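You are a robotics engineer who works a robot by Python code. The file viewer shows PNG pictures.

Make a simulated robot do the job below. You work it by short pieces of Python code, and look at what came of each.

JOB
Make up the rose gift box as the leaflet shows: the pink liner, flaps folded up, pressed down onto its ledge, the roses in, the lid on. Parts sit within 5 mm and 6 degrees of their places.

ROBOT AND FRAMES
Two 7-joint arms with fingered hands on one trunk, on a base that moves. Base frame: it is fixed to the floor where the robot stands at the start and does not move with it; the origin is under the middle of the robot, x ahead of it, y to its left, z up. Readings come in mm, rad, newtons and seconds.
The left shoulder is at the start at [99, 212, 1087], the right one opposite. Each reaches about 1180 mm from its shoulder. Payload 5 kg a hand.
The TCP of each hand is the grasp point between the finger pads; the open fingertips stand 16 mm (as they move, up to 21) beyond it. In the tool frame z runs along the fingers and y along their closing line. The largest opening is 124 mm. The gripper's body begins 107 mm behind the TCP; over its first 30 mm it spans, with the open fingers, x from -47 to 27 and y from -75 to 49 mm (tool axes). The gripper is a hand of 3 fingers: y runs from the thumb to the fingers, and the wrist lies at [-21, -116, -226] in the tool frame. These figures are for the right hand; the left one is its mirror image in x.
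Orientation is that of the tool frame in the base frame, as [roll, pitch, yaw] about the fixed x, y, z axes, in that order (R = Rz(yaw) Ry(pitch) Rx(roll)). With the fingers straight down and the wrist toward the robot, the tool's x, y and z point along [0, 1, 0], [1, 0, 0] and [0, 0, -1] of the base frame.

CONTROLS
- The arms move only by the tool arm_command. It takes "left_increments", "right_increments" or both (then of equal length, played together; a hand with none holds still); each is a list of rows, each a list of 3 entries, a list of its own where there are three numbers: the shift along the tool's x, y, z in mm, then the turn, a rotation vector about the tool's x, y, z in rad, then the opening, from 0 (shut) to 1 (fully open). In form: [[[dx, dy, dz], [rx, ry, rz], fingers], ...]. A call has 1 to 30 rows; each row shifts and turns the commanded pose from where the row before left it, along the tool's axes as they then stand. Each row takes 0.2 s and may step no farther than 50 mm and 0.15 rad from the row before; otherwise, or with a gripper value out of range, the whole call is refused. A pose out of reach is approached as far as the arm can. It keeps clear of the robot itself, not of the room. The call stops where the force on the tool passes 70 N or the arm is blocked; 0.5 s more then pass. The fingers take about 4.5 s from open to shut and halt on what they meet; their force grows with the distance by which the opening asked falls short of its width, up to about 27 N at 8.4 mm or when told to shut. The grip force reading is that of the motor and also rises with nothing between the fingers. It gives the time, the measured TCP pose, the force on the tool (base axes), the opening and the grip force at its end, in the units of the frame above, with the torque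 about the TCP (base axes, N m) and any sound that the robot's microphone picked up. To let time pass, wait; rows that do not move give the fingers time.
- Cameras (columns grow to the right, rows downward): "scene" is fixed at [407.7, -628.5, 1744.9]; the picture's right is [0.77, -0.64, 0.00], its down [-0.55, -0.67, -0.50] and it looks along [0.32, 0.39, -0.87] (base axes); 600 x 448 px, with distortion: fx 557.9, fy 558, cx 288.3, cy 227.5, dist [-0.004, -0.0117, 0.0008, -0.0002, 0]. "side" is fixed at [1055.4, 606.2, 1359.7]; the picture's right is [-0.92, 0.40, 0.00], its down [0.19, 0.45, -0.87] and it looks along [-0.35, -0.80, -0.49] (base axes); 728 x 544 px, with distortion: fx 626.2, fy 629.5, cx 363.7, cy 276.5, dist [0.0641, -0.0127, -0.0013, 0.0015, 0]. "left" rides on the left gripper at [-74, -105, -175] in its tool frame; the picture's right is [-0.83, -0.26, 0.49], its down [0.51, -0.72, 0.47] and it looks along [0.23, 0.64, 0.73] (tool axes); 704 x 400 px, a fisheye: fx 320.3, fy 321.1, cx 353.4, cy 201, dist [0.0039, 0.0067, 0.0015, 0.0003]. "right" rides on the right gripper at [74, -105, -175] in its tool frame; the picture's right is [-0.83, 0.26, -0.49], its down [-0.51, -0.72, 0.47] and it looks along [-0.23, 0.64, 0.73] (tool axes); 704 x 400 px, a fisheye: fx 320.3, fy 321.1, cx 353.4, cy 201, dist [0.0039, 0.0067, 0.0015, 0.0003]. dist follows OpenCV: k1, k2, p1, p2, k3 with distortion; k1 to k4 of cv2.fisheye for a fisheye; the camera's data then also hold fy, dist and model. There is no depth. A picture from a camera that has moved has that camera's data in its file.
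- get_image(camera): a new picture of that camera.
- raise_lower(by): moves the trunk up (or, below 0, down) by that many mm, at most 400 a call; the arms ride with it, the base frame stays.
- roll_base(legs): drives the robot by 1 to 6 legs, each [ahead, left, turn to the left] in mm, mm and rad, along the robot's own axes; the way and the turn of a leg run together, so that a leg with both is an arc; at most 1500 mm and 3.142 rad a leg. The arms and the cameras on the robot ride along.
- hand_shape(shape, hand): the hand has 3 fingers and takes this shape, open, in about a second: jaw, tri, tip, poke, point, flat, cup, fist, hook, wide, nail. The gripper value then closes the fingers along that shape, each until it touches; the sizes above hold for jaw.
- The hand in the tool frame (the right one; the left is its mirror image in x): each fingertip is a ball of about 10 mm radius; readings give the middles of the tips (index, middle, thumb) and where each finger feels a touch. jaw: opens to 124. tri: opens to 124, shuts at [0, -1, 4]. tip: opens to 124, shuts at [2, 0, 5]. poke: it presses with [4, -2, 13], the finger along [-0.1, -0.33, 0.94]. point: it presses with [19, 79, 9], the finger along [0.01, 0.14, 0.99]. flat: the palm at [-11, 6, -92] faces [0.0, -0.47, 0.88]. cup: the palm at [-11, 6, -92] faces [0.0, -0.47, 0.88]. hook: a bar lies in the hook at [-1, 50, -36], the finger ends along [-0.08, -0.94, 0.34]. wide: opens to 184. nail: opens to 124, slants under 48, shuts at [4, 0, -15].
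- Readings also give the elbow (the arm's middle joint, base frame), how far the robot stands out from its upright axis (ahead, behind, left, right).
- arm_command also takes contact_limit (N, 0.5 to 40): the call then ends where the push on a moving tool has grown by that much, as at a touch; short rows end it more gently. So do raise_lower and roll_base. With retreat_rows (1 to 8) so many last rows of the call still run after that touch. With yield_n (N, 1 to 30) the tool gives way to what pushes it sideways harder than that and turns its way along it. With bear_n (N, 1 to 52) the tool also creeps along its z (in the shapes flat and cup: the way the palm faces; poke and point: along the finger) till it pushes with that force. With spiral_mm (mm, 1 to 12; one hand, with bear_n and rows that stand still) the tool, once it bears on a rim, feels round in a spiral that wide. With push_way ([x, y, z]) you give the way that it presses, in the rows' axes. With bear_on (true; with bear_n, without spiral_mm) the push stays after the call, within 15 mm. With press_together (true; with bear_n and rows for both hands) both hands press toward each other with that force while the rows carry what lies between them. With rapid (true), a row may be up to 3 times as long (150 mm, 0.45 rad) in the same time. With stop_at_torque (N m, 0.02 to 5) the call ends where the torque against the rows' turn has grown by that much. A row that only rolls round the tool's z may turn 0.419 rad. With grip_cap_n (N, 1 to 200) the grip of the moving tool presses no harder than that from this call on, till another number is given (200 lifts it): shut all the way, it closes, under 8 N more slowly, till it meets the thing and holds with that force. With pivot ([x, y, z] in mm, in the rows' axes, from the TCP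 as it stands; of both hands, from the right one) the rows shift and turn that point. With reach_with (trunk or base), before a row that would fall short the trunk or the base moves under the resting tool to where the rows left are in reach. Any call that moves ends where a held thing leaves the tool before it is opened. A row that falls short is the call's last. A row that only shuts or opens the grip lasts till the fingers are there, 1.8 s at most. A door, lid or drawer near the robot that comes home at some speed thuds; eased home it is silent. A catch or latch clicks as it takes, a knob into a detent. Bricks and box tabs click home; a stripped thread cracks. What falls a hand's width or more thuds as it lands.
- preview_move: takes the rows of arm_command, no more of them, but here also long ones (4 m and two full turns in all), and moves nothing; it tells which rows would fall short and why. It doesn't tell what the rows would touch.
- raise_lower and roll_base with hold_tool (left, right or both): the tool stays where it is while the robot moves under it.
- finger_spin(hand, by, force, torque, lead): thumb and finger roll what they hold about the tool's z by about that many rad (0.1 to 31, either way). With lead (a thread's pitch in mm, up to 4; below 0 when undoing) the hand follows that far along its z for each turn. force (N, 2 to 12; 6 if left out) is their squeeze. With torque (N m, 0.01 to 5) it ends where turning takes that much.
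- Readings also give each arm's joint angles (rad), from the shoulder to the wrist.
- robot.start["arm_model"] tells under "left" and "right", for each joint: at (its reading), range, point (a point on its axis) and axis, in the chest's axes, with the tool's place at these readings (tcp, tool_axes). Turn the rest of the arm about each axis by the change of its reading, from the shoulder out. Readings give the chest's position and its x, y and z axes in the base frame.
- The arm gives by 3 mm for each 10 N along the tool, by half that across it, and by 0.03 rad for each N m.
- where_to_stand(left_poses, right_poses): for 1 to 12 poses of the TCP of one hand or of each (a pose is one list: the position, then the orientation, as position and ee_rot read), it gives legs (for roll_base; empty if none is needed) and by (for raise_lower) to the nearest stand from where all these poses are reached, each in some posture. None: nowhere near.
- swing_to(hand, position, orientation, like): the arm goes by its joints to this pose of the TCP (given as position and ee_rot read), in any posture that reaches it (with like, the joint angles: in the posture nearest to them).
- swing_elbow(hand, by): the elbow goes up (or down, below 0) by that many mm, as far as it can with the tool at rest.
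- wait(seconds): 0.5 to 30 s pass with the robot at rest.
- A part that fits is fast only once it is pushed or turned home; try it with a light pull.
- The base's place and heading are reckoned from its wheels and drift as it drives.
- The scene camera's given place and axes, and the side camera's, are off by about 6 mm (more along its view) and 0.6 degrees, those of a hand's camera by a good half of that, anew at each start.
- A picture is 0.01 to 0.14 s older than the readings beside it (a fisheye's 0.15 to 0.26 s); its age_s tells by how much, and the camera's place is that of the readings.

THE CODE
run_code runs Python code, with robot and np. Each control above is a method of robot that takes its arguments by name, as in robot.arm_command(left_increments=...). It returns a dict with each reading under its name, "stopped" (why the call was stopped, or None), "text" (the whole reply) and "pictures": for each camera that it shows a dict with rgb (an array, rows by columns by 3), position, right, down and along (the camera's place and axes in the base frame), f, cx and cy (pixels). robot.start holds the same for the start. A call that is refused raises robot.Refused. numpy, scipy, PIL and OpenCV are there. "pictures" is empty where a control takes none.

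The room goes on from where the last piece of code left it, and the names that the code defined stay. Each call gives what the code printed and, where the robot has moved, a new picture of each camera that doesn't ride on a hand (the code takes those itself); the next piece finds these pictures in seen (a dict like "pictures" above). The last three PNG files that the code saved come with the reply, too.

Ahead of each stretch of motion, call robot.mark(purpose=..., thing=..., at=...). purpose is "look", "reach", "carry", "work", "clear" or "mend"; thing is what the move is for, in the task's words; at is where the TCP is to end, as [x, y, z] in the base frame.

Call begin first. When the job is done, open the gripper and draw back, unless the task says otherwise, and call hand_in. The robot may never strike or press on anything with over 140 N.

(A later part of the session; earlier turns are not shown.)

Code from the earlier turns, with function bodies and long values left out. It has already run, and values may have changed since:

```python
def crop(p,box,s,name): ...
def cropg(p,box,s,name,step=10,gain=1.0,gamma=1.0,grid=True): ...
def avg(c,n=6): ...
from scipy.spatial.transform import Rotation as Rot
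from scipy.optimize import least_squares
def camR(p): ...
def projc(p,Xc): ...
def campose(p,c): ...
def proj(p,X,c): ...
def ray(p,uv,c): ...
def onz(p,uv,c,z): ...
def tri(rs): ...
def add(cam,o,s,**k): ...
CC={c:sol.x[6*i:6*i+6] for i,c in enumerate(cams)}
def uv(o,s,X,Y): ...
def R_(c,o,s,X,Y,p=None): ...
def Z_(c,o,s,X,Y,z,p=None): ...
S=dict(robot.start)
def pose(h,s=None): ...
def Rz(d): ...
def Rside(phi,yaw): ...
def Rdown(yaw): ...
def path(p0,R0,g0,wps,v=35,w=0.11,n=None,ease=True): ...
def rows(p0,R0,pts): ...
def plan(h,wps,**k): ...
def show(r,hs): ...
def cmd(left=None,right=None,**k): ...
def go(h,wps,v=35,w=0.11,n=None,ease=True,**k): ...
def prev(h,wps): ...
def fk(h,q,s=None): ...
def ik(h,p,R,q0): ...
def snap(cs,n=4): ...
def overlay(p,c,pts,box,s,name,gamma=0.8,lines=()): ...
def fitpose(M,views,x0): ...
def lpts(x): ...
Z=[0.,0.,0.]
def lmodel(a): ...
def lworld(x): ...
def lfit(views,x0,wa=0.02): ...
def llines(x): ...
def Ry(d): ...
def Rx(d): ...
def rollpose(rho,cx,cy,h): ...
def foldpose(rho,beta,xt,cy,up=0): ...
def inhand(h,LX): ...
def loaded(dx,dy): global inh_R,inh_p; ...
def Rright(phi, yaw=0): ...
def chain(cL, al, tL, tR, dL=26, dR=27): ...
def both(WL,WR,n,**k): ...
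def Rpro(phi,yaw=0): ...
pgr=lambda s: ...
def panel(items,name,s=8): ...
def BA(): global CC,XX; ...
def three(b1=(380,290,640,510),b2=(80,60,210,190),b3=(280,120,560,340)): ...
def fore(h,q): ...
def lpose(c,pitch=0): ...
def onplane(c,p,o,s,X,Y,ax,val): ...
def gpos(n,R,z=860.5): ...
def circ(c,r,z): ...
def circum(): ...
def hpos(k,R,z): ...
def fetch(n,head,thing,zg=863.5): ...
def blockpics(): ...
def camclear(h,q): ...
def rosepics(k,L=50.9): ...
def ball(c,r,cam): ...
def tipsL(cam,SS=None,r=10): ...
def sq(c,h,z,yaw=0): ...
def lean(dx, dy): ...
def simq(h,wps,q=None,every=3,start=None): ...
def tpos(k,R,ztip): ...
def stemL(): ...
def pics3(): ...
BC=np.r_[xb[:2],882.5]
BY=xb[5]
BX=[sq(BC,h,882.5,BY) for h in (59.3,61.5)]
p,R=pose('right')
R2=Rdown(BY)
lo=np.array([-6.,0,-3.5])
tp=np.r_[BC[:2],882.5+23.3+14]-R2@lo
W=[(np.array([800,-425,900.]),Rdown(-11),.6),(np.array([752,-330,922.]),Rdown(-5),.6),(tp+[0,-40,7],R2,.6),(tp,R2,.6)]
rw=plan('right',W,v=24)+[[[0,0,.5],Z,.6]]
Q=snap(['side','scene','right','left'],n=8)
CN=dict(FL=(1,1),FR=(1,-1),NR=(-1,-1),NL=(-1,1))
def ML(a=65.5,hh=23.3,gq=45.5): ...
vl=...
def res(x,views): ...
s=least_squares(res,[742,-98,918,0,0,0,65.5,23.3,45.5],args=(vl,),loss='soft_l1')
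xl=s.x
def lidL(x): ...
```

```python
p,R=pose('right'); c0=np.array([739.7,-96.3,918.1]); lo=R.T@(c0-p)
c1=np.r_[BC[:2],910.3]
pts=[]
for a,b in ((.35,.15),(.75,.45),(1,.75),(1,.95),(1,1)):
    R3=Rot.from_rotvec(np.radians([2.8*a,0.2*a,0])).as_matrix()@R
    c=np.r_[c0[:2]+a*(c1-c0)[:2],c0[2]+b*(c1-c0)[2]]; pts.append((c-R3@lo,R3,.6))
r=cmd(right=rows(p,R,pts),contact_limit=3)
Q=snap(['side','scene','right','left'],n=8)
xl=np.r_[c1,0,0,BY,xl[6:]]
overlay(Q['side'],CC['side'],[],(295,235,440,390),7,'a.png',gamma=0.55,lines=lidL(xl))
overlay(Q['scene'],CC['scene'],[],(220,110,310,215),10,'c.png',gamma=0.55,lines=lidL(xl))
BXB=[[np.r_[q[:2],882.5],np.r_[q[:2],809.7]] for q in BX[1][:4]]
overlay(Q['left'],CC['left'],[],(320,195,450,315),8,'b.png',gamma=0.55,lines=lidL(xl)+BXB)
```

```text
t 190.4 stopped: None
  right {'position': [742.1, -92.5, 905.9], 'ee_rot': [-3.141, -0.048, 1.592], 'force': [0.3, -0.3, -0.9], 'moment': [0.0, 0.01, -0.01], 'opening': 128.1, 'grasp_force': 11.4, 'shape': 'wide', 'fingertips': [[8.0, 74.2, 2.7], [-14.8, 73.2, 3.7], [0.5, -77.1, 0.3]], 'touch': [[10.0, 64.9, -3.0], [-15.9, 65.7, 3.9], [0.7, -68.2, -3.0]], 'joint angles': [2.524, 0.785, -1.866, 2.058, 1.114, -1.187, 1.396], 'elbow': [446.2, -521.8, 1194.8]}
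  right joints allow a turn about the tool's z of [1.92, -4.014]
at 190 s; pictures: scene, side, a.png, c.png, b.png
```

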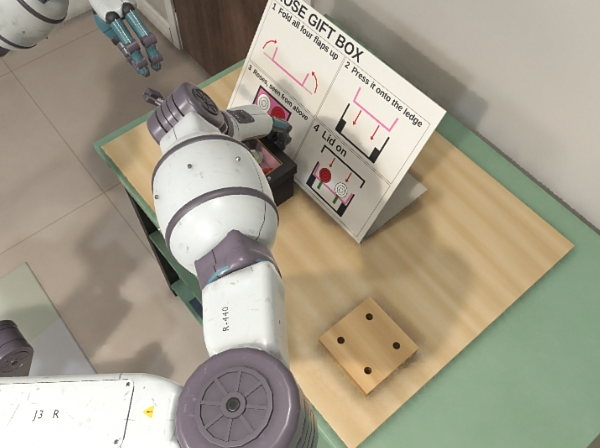

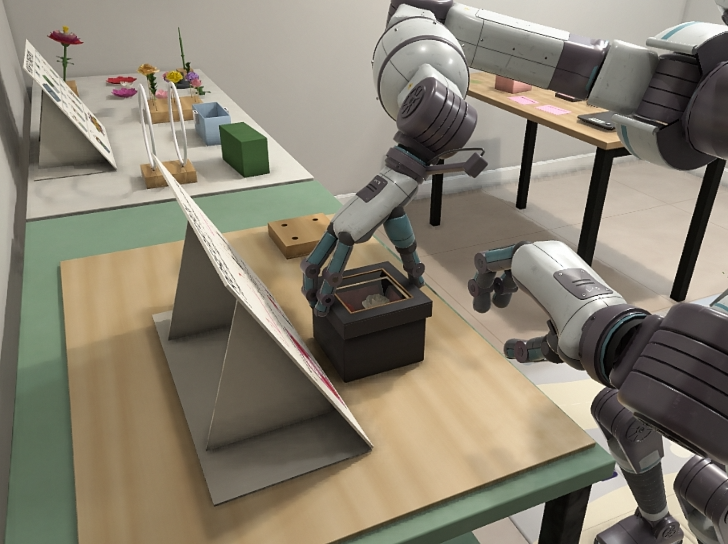

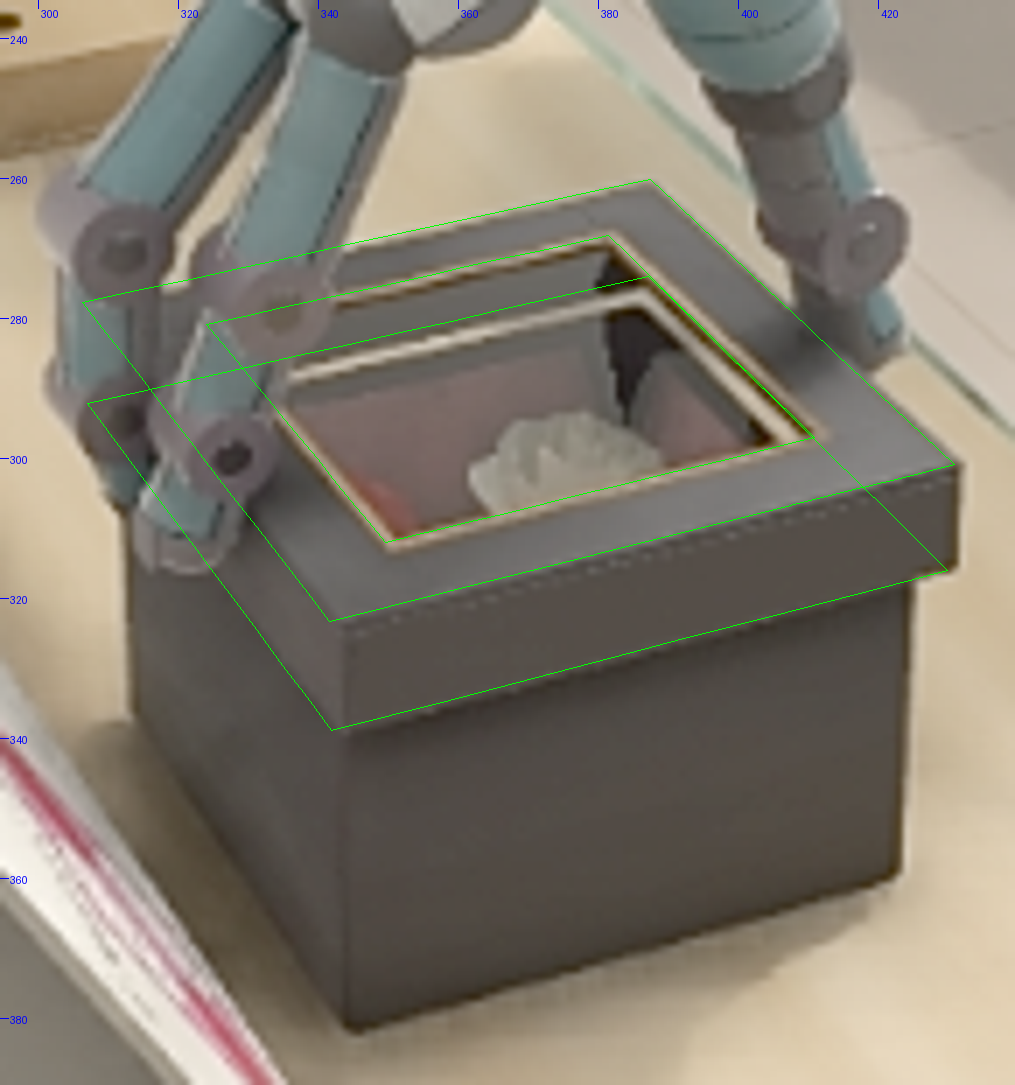

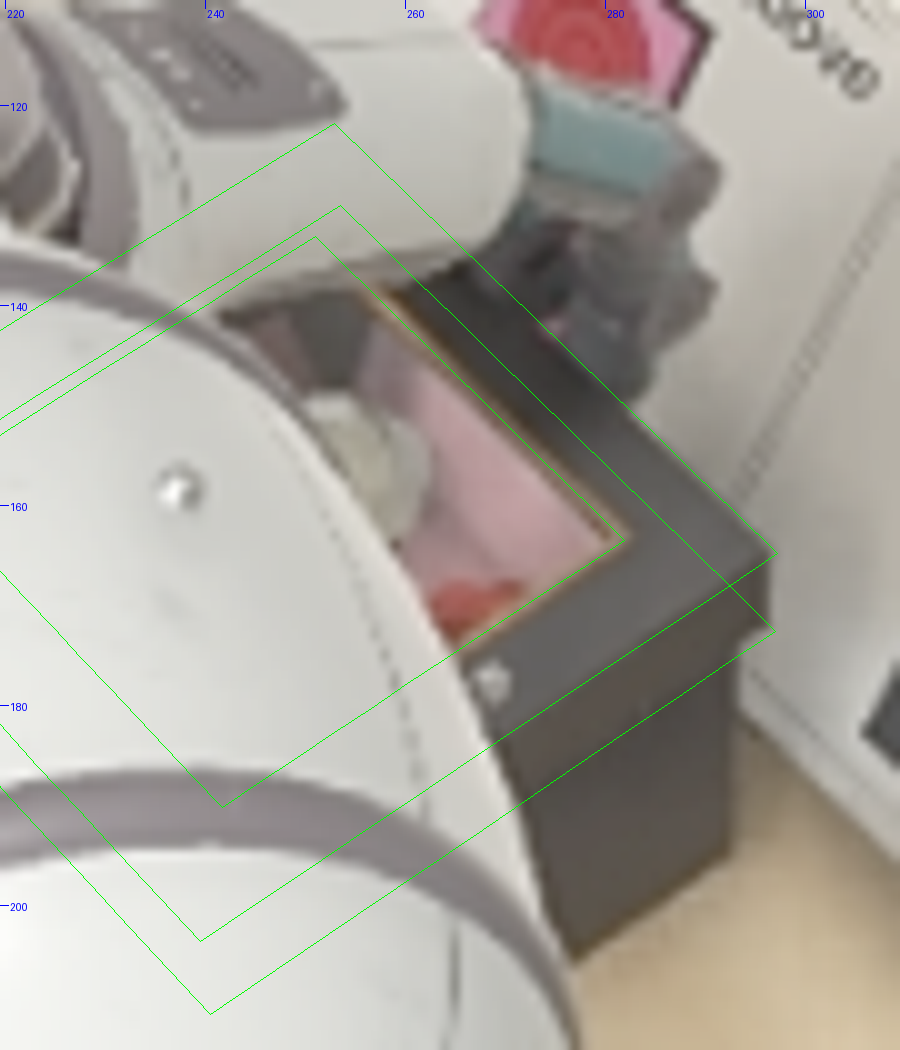

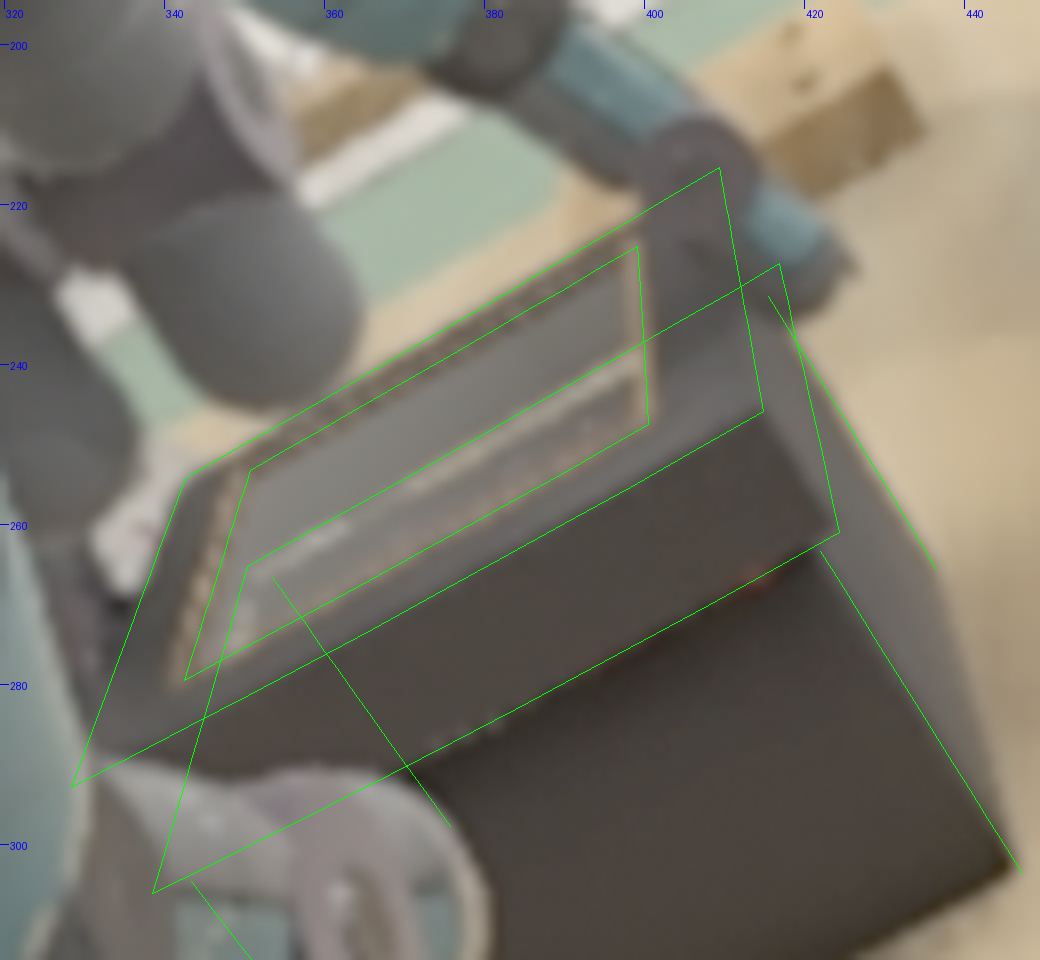

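```python
p,R=pose('right'); P0=p.copy()
R3=Rot.from_rotvec(np.radians([0,-0.3,-0.35])).as_matrix()@R
pts=[(p+[0.6,-0.3,-d],R3,.6) for d in (1.5,3.5,6,9,12,15,18,20.5,23,25,27)]
r=cmd(right=rows(p,R,pts),contact_limit=3)
print([l for l in r['text'].split('\n') if 'sound' in l or 'heard' in l or 'click' in l])
Q=snap(['side','scene','right','left'],n=8)
p,R=pose('right'); print('sunk',P0[2]-p[2])
xl=np.r_[BC[:2],909.5-(P0[2]-p[2]),0,0,BY,xl[6:]]
overlay(Q['side'],CC['side'],[],(295,235,440,390),7,'a.png',gamma=0.55,lines=lidL(xl))
overlay(Q['scene'],CC['scene'],[],(220,110,310,215),10,'c.png',gamma=0.55,lines=lidL(xl))
overlay(Q['left'],CC['left'],[],(320,195,450,315),8,'b.png',gamma=0.55,lines=lidL(xl)+BXB)
```

```text
t 193.3 stopped: stopped in row 11 (right hand): the force on the tool changed by as much as was asked; the commanded pose now lies on the row's line, as far along as the tool got
  right {'position': [743.2, -92.9, 882.4], 'ee_rot': [3.138, -0.042, 1.582], 'force': [0.3, 0.6, 1.4], 'moment': [0.0, 0.12, 0.01], 'opening': 128.1, 'grasp_force': 11.6, 'shape': 'wide', 'fingertips': [[8.0, 74.2, 2.7], [-14.8, 73.2, 3.7], [0.5, -77.1, 0.3]], 'touch': [[9.8, 64.7, -3.0], [-15.3, 64.9, 3.4], [1.1, -69.4, -3.3]], 'joint angles': [2.494, 0.778, -1.888, 2.059, 1.059, -1.176, 1.431], 'elbow': [447.9, -522.1, 1185.8]}
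  right joints allow a turn about the tool's z of [1.92, -4.014]
  stopped in row 11 (right hand) the force on the tool changed by as much as was asked; the commanded pose now lies on the row's line, as far along as the tool got
[]
sunk 23.5
at 193 s; pictures: scene, side, a.png, c.png, b.png
```

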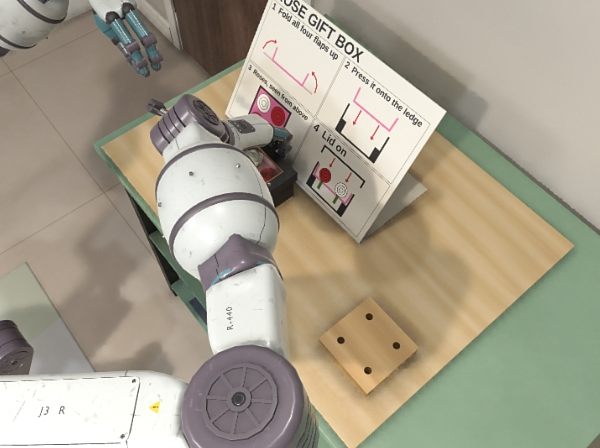

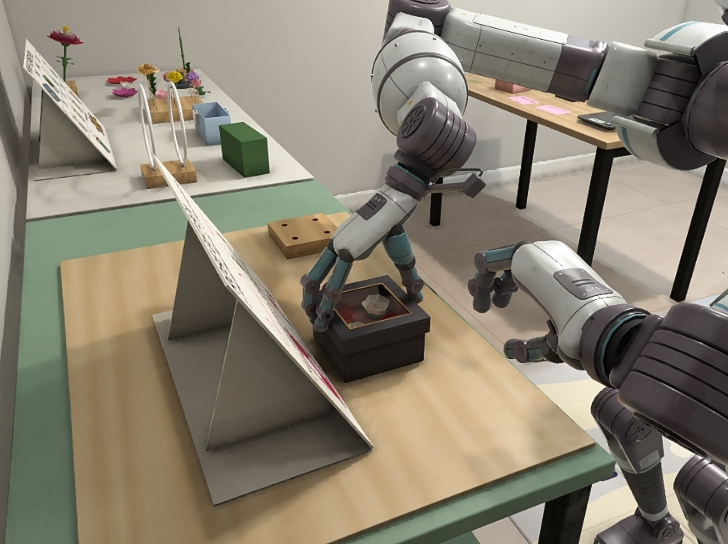

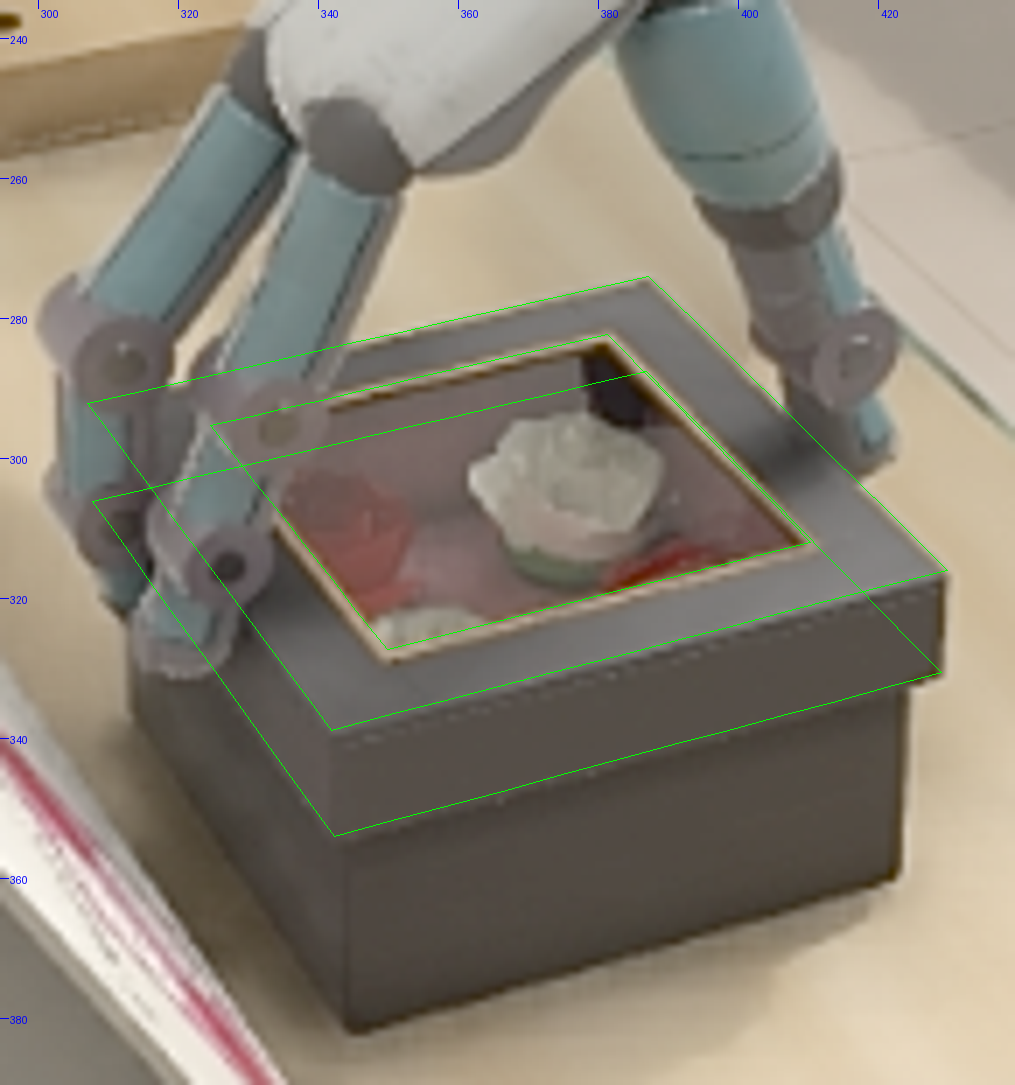

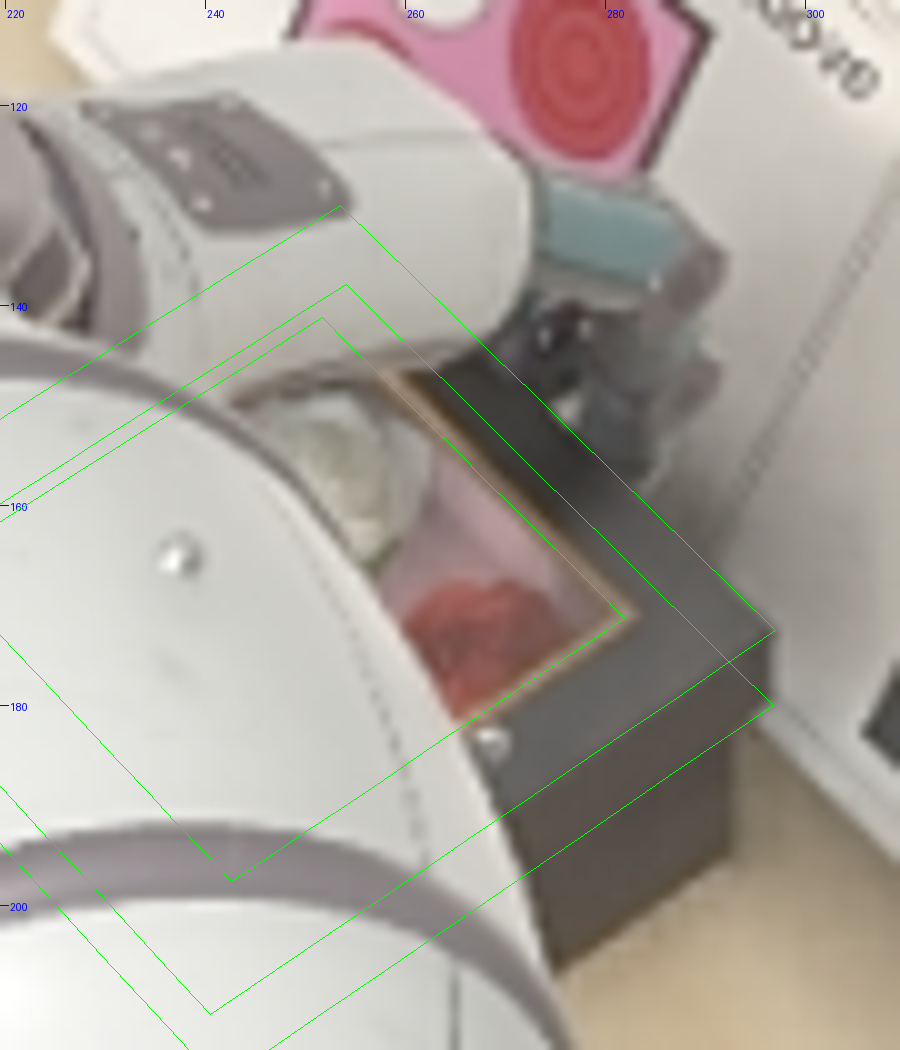

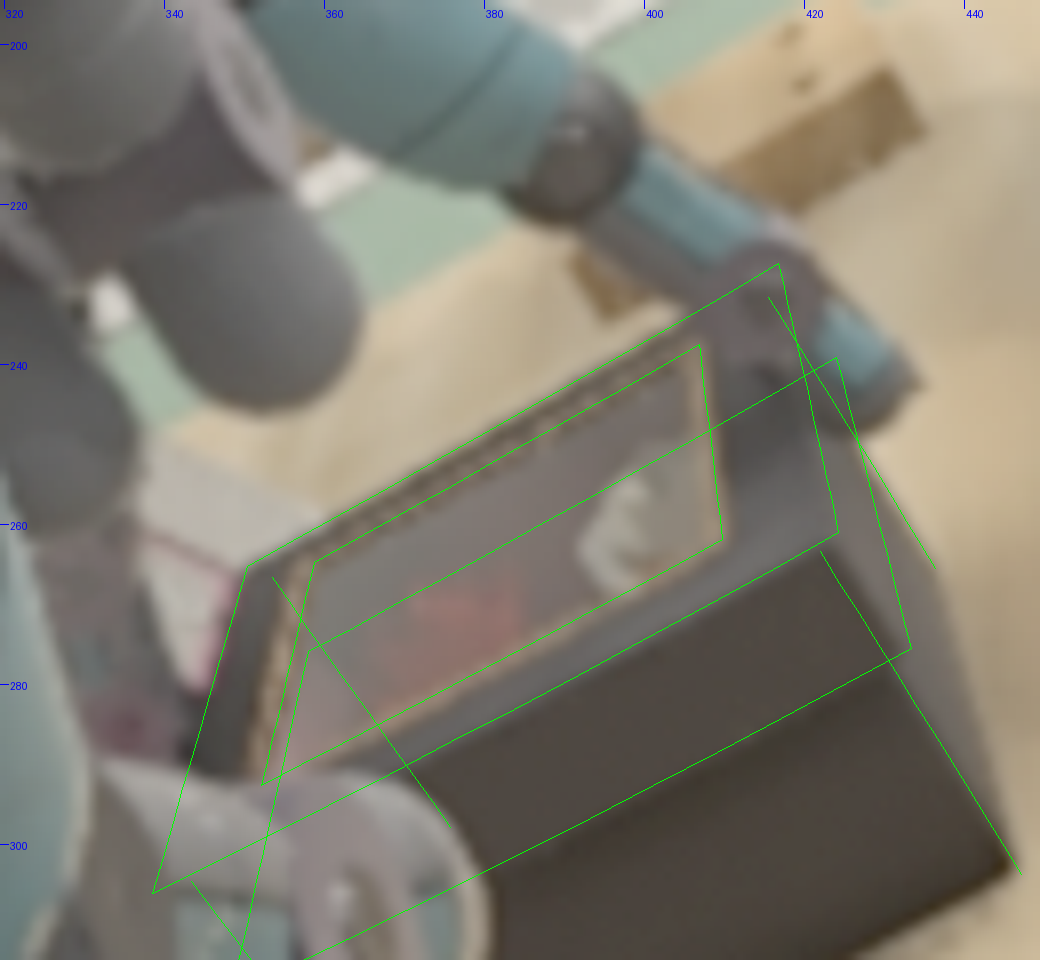

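```python
p,R=pose('right'); P1=p.copy()
robot.mark(purpose='work',thing='lid',at=[float(x) for x in p+[0,0,-1]])
r=cmd(right=[[Z,Z,.6]]*5,bear_n=14,push_way=[float(x) for x in R.T@np.array([0,0,-1.])])
print('\n'.join(l for l in r['text'].split('\n') if not l.startswith('left')))
Q=snap(['side','scene','right','left'],n=8)
xl=np.r_[BC[:2],884.7,0,0,BY,xl[6:]]
overlay(Q['side'],CC['side'],[],(295,235,440,390),7,'a.png',gamma=0.55,lines=lidL(xl))
cropg(Q['right'],(190,100,470,400),3.6,'b.png',gamma=0.6,grid=False,step=20)
```

```text
t 194.5 stopped: None
  right {'position': [743.1, -93.1, 878.7], 'ee_rot': [3.136, -0.044, 1.583], 'force': [-1.5, -0.4, 11.9], 'mean force': [-0.46, -0.15, 8.56], 'moment': [-0.01, 0.09, 0.0], 'opening': 128.5, 'grasp_force': 12.3, 'shape': 'wide', 'fingertips': [[8.3, 75.2, 1.6], [-14.8, 73.2, 3.7], [0.5, -77.1, 0.3]], 'touch': [[8.0, 66.1, -3.6], [-15.0, 65.9, 3.5], [1.5, -68.2, -4.9]], 'joint angles': [2.485, 0.778, -1.887, 2.059, 1.049, -1.175, 1.435], 'elbow': [448.5, -524.1, 1177.6]}
  right joints allow a turn about the tool's z of [1.92, -4.014]
clock: 194.5
right_position: [743.1, -93.1, 878.7]
right_ee_rot: [3.136, -0.044, 1.583]
right_force: [-1.5, -0.4, 11.9]
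right_mean force: [-0.46, -0.15, 8.56]
right_moment: [-0.01, 0.09, 0.0]
right_opening: 128.5
right_grasp_force: 12.3
right_shape: wide
right_fingertips: [[8.3, 75.2, 1.6], [-14.8, 73.2, 3.7], [0.5, -77.1, 0.3]]
right_touch: [[8.0, 66.1, -3.6], [-15.0, 65.9, 3.5], [1.5, -68.2, -4.9]]
right_joint angles: [2.485, 0.778, -1.887, 2.059, 1.049, -1.175, 1.435]
right_elbow: [448.5, -524.1, 1177.6]
right joints allow a turn about the tool's z of: [1.92, -4.014]
trunk travel left (down, up): [-278.0, 285.0]
robot x, y, heading: [-0.6, 2.2, -0.0]
stands out: [840.0, 298.0, 625.0, 609.0]
chest position: [80.6, 0.1, 1101.2]
chest axes: [[0.8096, -0.0001, -0.587], [0.0, 1.0, 0.0], [0.587, 0.0, 0.8096]]
at 195 s; pictures: scene, side, a.png, b.png
```

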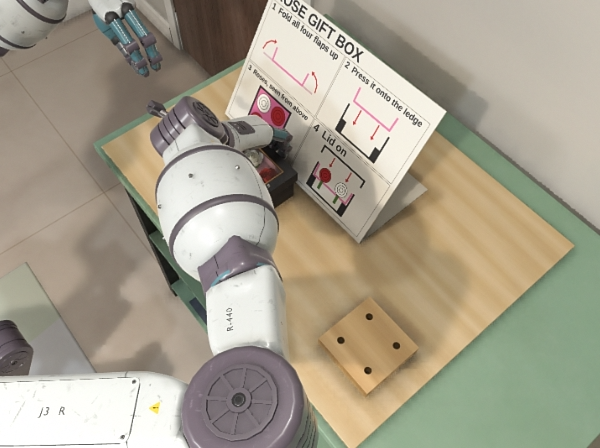

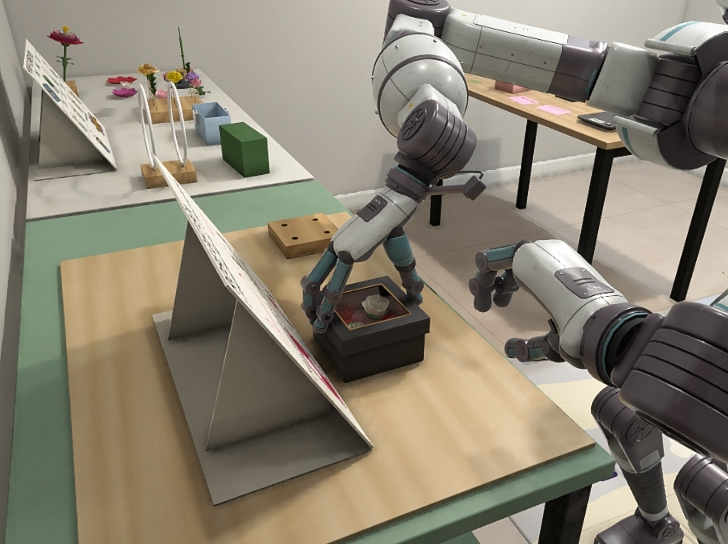

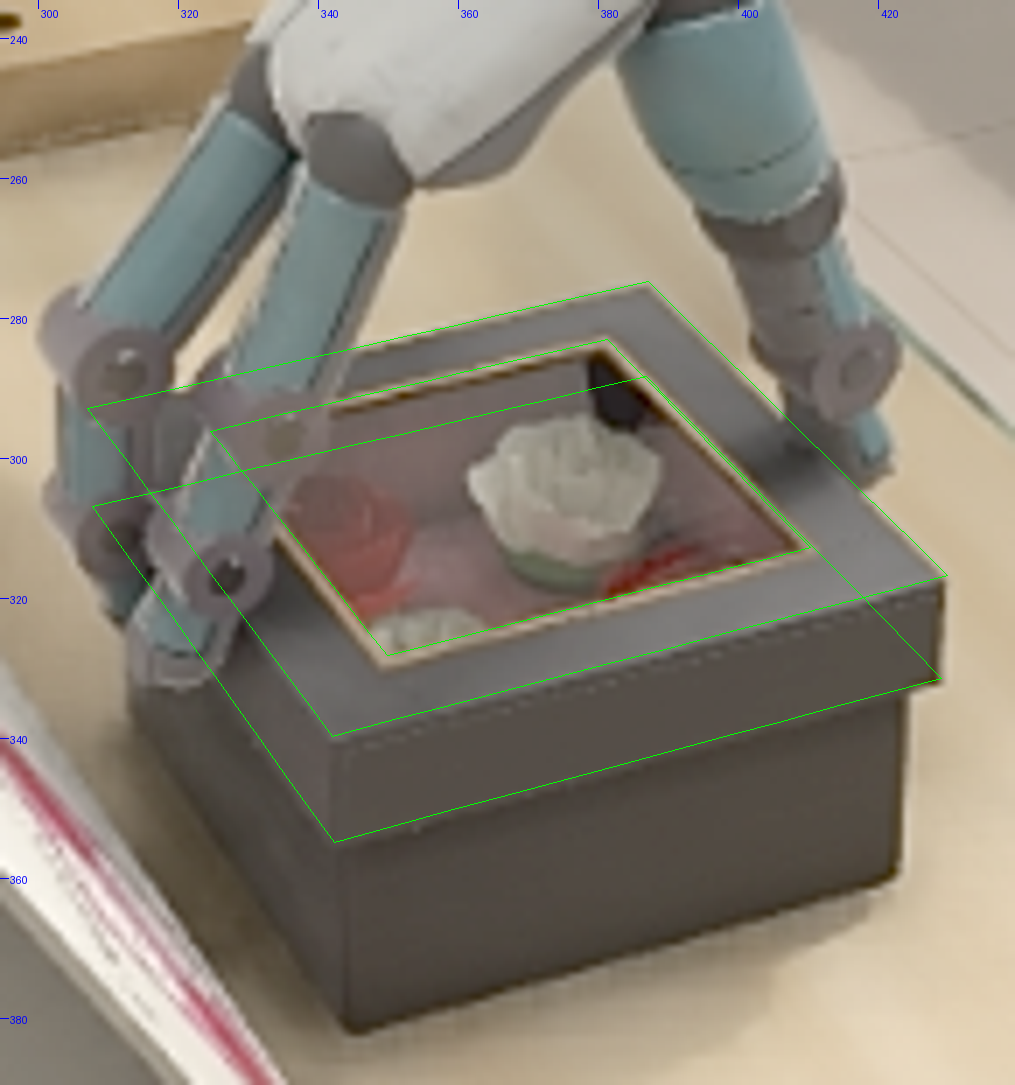

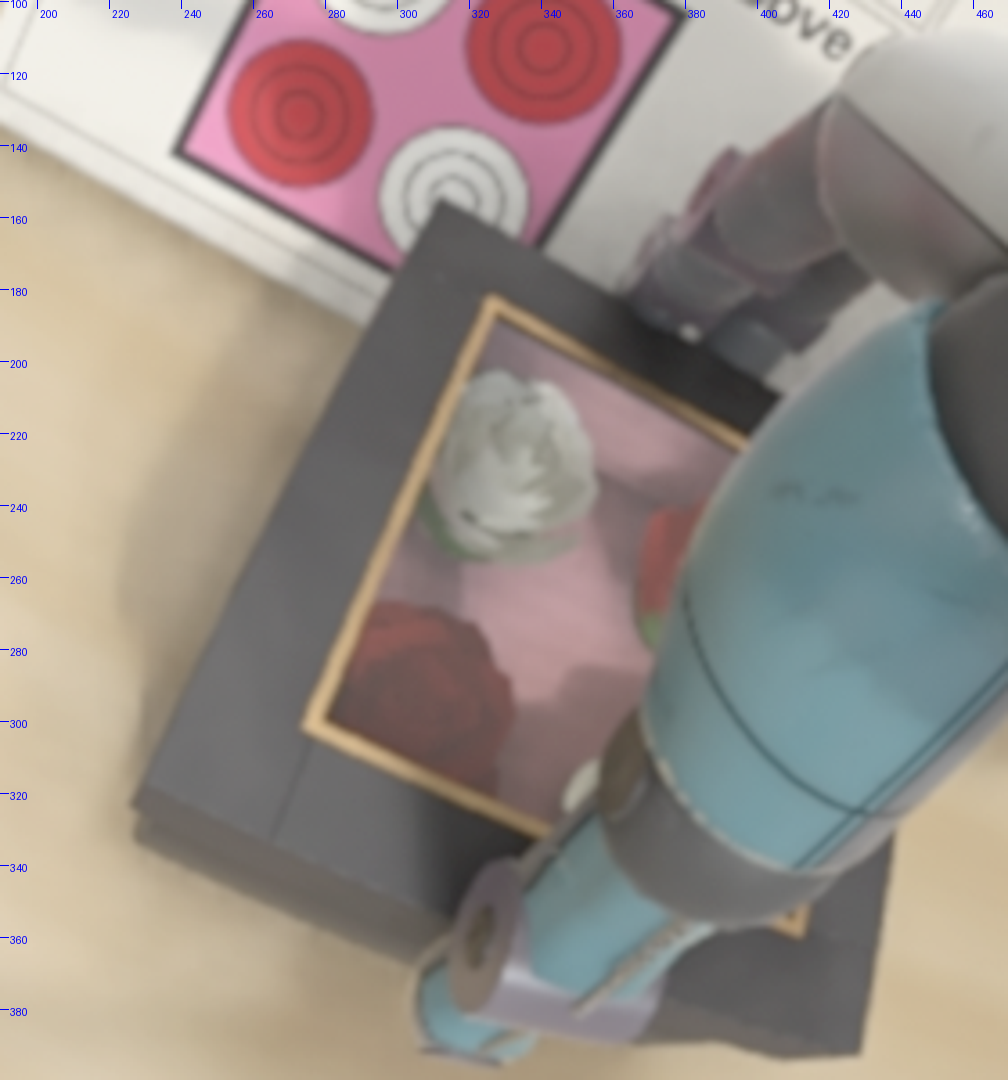

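```python
p,R=pose('right'); QP=Q
r=cmd(right=[[Z,Z,.6]]*5,bear_n=21,push_way=[float(x) for x in R.T@np.array([0,0,-1.])])
print([l for l in r['text'].split('\n') if not l.startswith(('left','right','chest','trunk','robot','stands'))])
Q=snap(['side'],n=8)
overlay(Q['side'],CC['side'],[],(295,235,440,390),7,'a.png',gamma=0.55,lines=lidL(xl))
```

```text
t 195.7 stopped: None
  right {'position': [742.7, -92.5, 874.1], 'ee_rot': [3.125, -0.043, 1.582], 'force': [-2.3, -1.1, 16.9], 'mean force': [-1.38, -0.18, 15.41], 'moment': [0.04, -0.13, 0.0], 'opening': 128.7, 'grasp_force': 11.5, 'shape': 'wide', 'fingertips': [[8.0, 75.8, 1.9], [-14.8, 73.2, 3.7], [0.5, -77.1, 0.3]], 'touch': [[8.0, 66.1, -6.6], [-14.6, 66.5, 4.3], [1.1, -68.5, -9.1]], 'joint angles': [2.477, 0.78, -1.887, 2.063, 1.028, -1.171, 1.443], 'elbow': [452.9, -523.2, 1177.2]}
  right joints allow a turn about the tool's z of [1.92, -4.014]
['clock: 195.7']
at 196 s; pictures: scene, side, a.png
```

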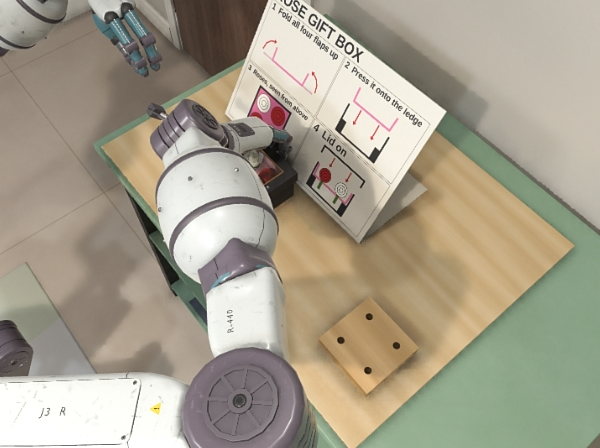

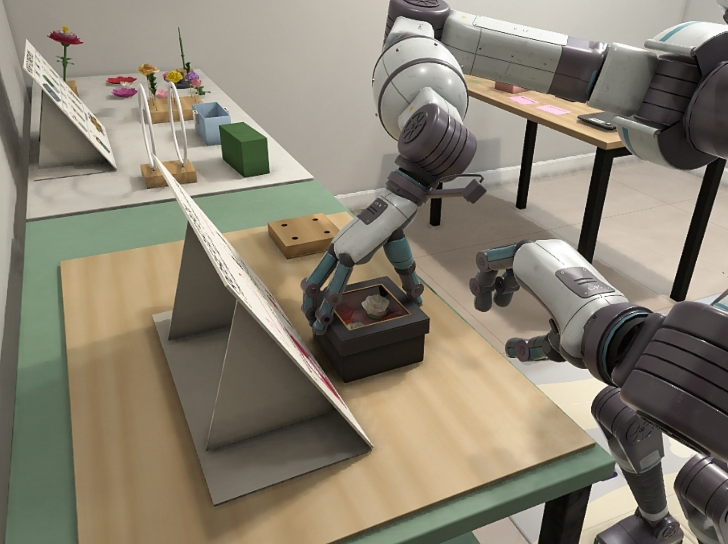

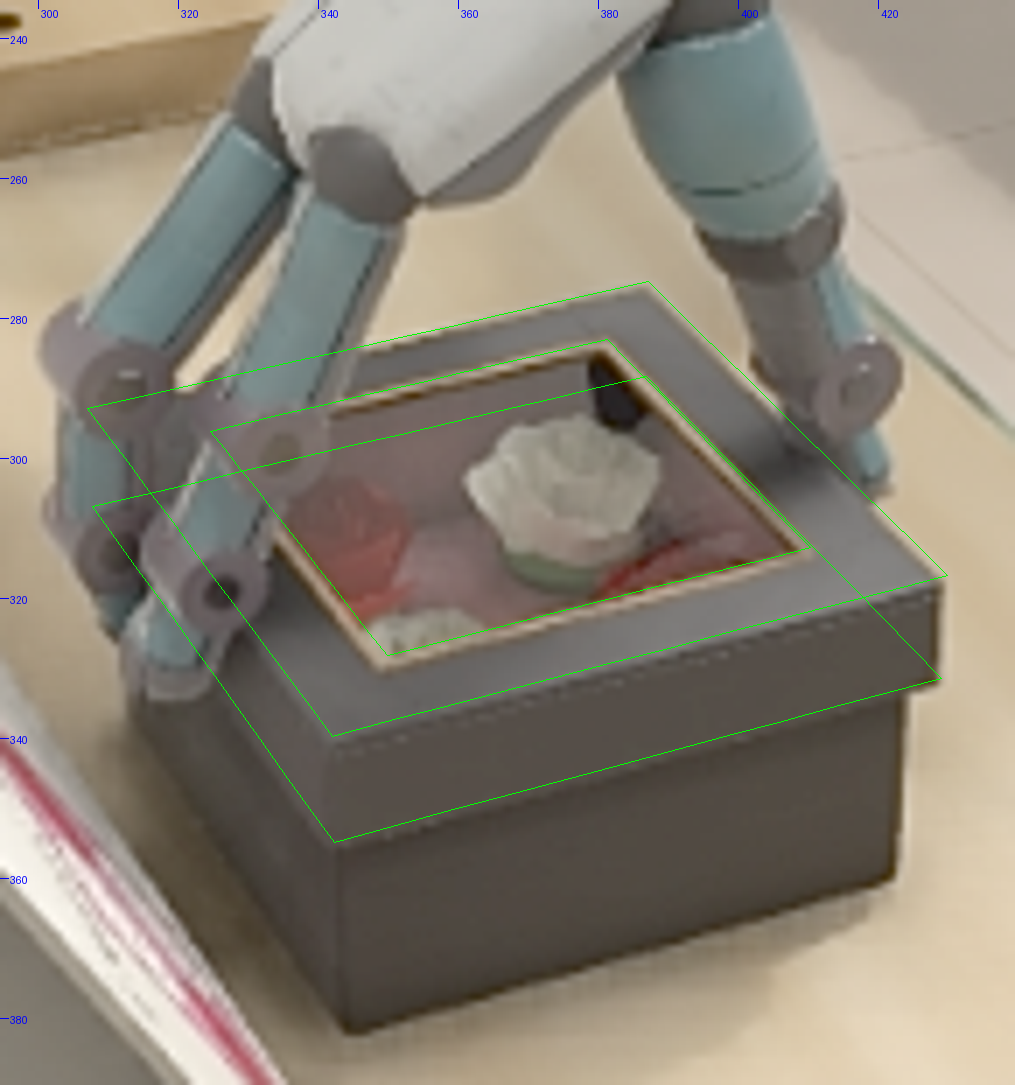

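```python
p,R=pose('right'); end=np.array([660,-300,1010.])
robot.mark(purpose='clear',thing='lid',at=[float(x) for x in end])
pts=[(p+[0.3,0,2.7],R,.66),(p+[0.5,0,4.8],R,.71),(p+[0.5,0,5.3],R,.76),(p+[0.5,0,6.5],R,.80),(p+[0.5,0,10],R,.81),(p+[0,0,20],R,.81)]
pts+=path(pts[-1][0],R,.81,[(p+[-4,-2,62],R,.81),(end,Rdown(5),.81)],v=26)
r=cmd(right=rows(p,R,pts))
print([l for l in r['text'].split('\n') if not l.startswith(('left','right','chest','trunk','robot','stands'))])
Q=snap(['side','scene','right','left'],n=10)
cropg(Q['side'],(295,255,440,390),7,'a.png',gamma=0.55,grid=False)
cropg(Q['scene'],(190,120,305,235),9,'c.png',gamma=0.55,grid=False)
overlay(Q['left'],CC['left'],[],(320,195,450,315),8,'b.png',gamma=0.55,lines=lidL(xl)+BXB)
```

```text
t 200.9 stopped: None
  right {'position': [663.0, -301.2, 1003.1], 'ee_rot': [-3.128, -0.001, 1.663], 'force': [0.0, 0.0, 0.0], 'moment': [-0.03, 0.02, 0.01], 'opening': 149.9, 'grasp_force': 0.2, 'shape': 'wide', 'fingertips': [[9.4, 84.2, -4.2], [-13.9, 84.2, -3.0], [-0.3, -85.0, -4.9]], 'joint angles': [2.592, 1.272, -1.677, 2.183, 1.349, -1.295, 0.866], 'elbow': [262.3, -660.5, 1157.5]}
  right joints allow a turn about the tool's z of [2.269, -3.665]
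['clock: 200.9']
at 201 s; pictures: scene, side, a.png, c.png, b.png
```

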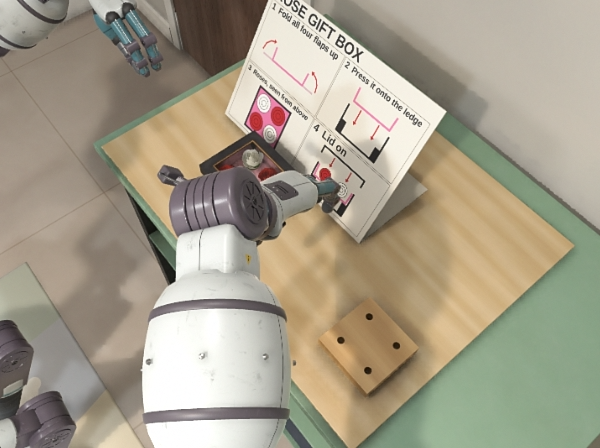

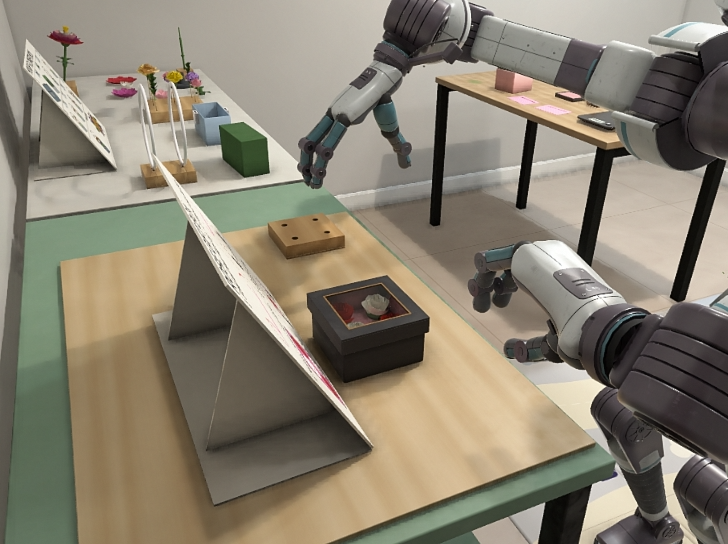

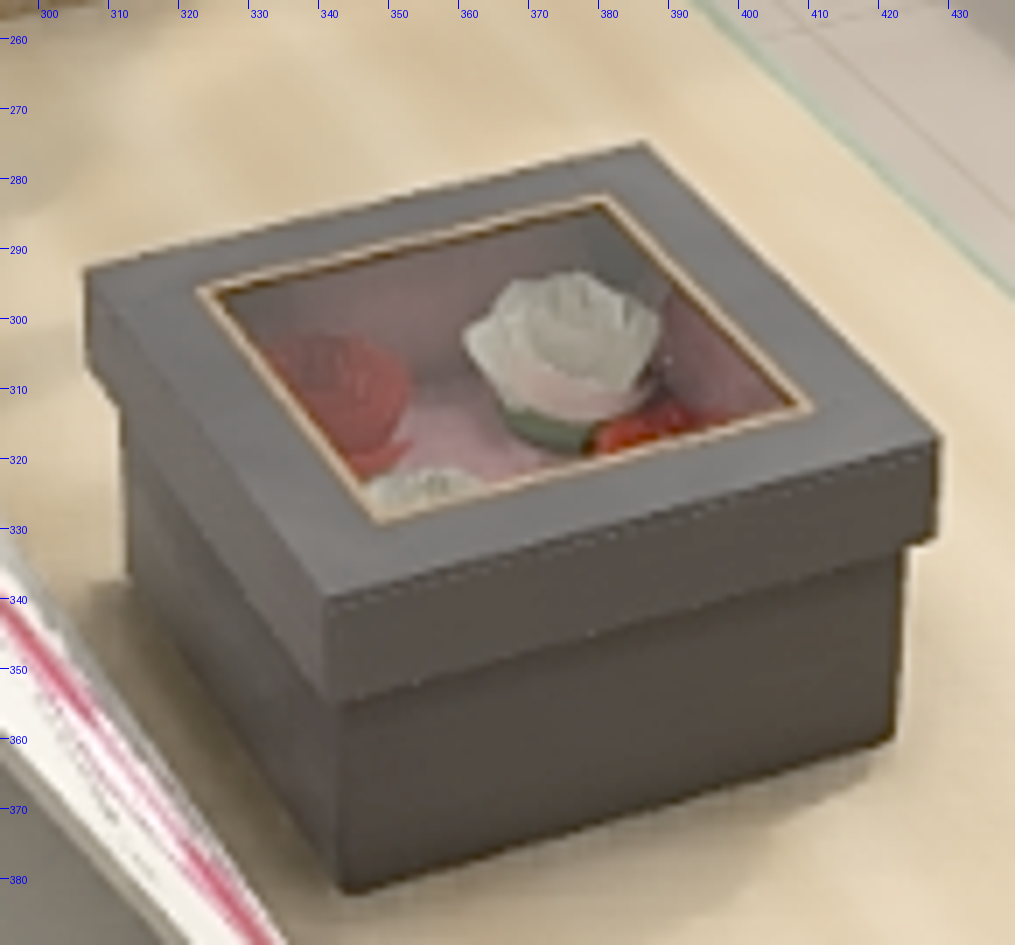

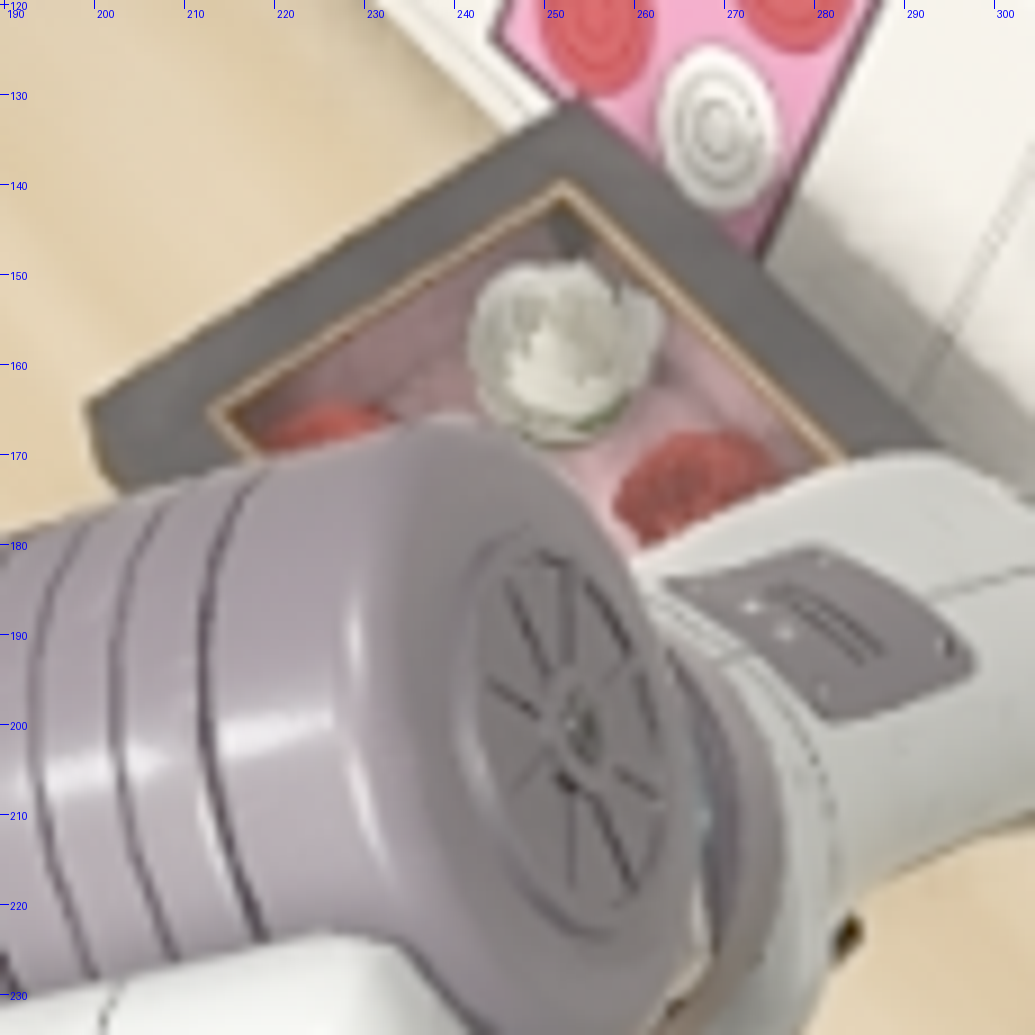

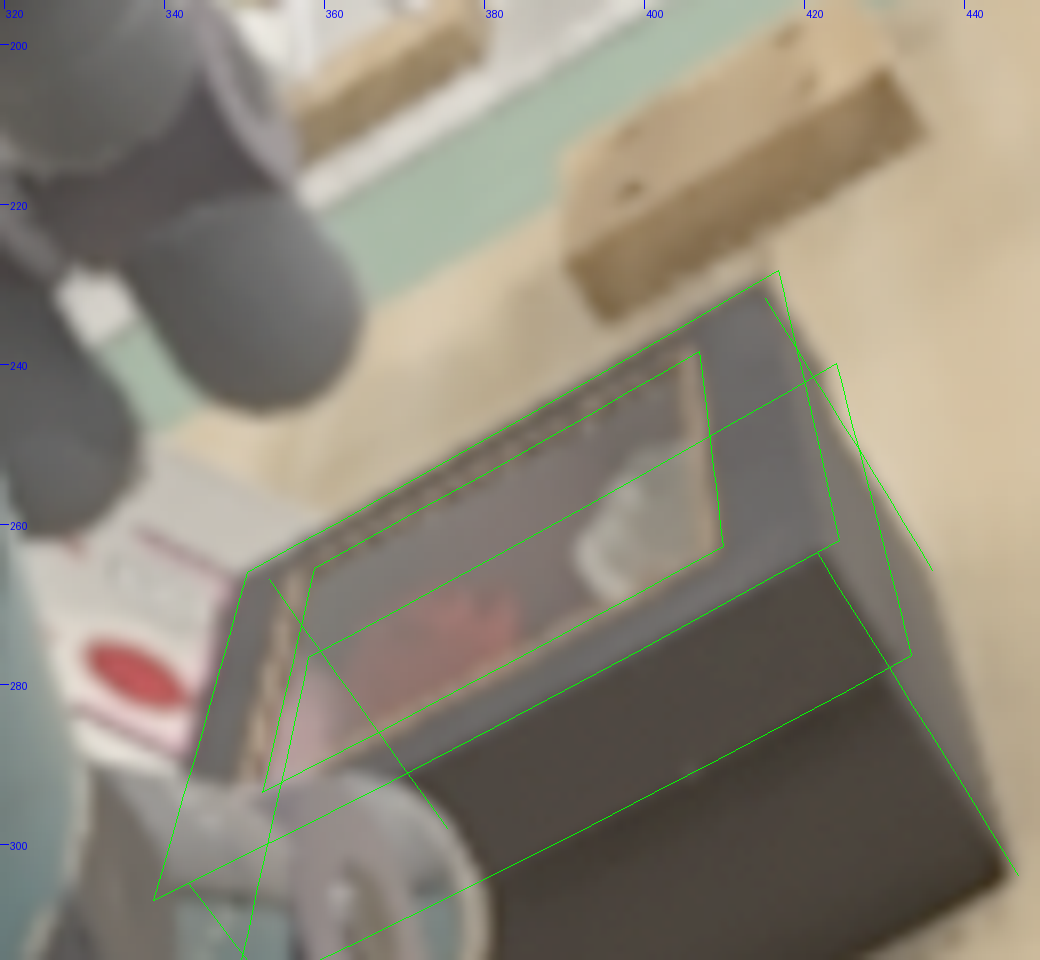

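```python
vl=[('side',Q['side'],(295,255),7,dict(tNR=(645,140),tNL=(944,436),tFL=(329,600),tFR=(81,269),bFL=(331,706),bNL=(937,540),bFR=(87,367),gNR=(604,197),gNL=(807,408),gFL=(382,518),gFR=(204,291))),
    ('scene',Q['scene'],(190,120),9,dict(tNL=(83,405),tFL=(574,94),gNL=(216,412),gFL=(563,189)))]
s=least_squares(res,xl,args=(vl,),loss='soft_l1'); print('lid',s.x,np.sqrt(np.mean(s.fun**2)))
b={k:Z_('side',(295,255),7,X,Y,809.7,p=Q['side']) for k,(X,Y) in dict(FR=(126,574),FL=(348,897),NL=(895,740)).items()}
print(b,'box centre',(b['FR']+b['NL'])/2,'yaw',np.degrees(np.arctan2(*(b['FL']-b['NL'])[1::-1])))
cropg(Q['right'],(0,0,704,400),1.6,'b.png',gamma=0.7,grid=False,step=100)
print(S['left_position'],S['left_opening'],S['left_force'])
```

```text
lid [743.43 -96.77 885.59  -0.35   0.11   1.06  66.33  24.57  46.48] 0.16375431635311896
{'FR': array([ 806.05, -157.34,  809.7 ]), 'FL': array([803.66, -34.53, 809.7 ]), 'NL': array([680.53, -36.16, 809.7 ])} box centre [743.29 -96.75 809.7 ] yaw 0.759736908016253
[691.4, 148.8, 987.8] 34.2 [0.3, -0.5, 0.2]
at 201 s; pictures: b.png
```

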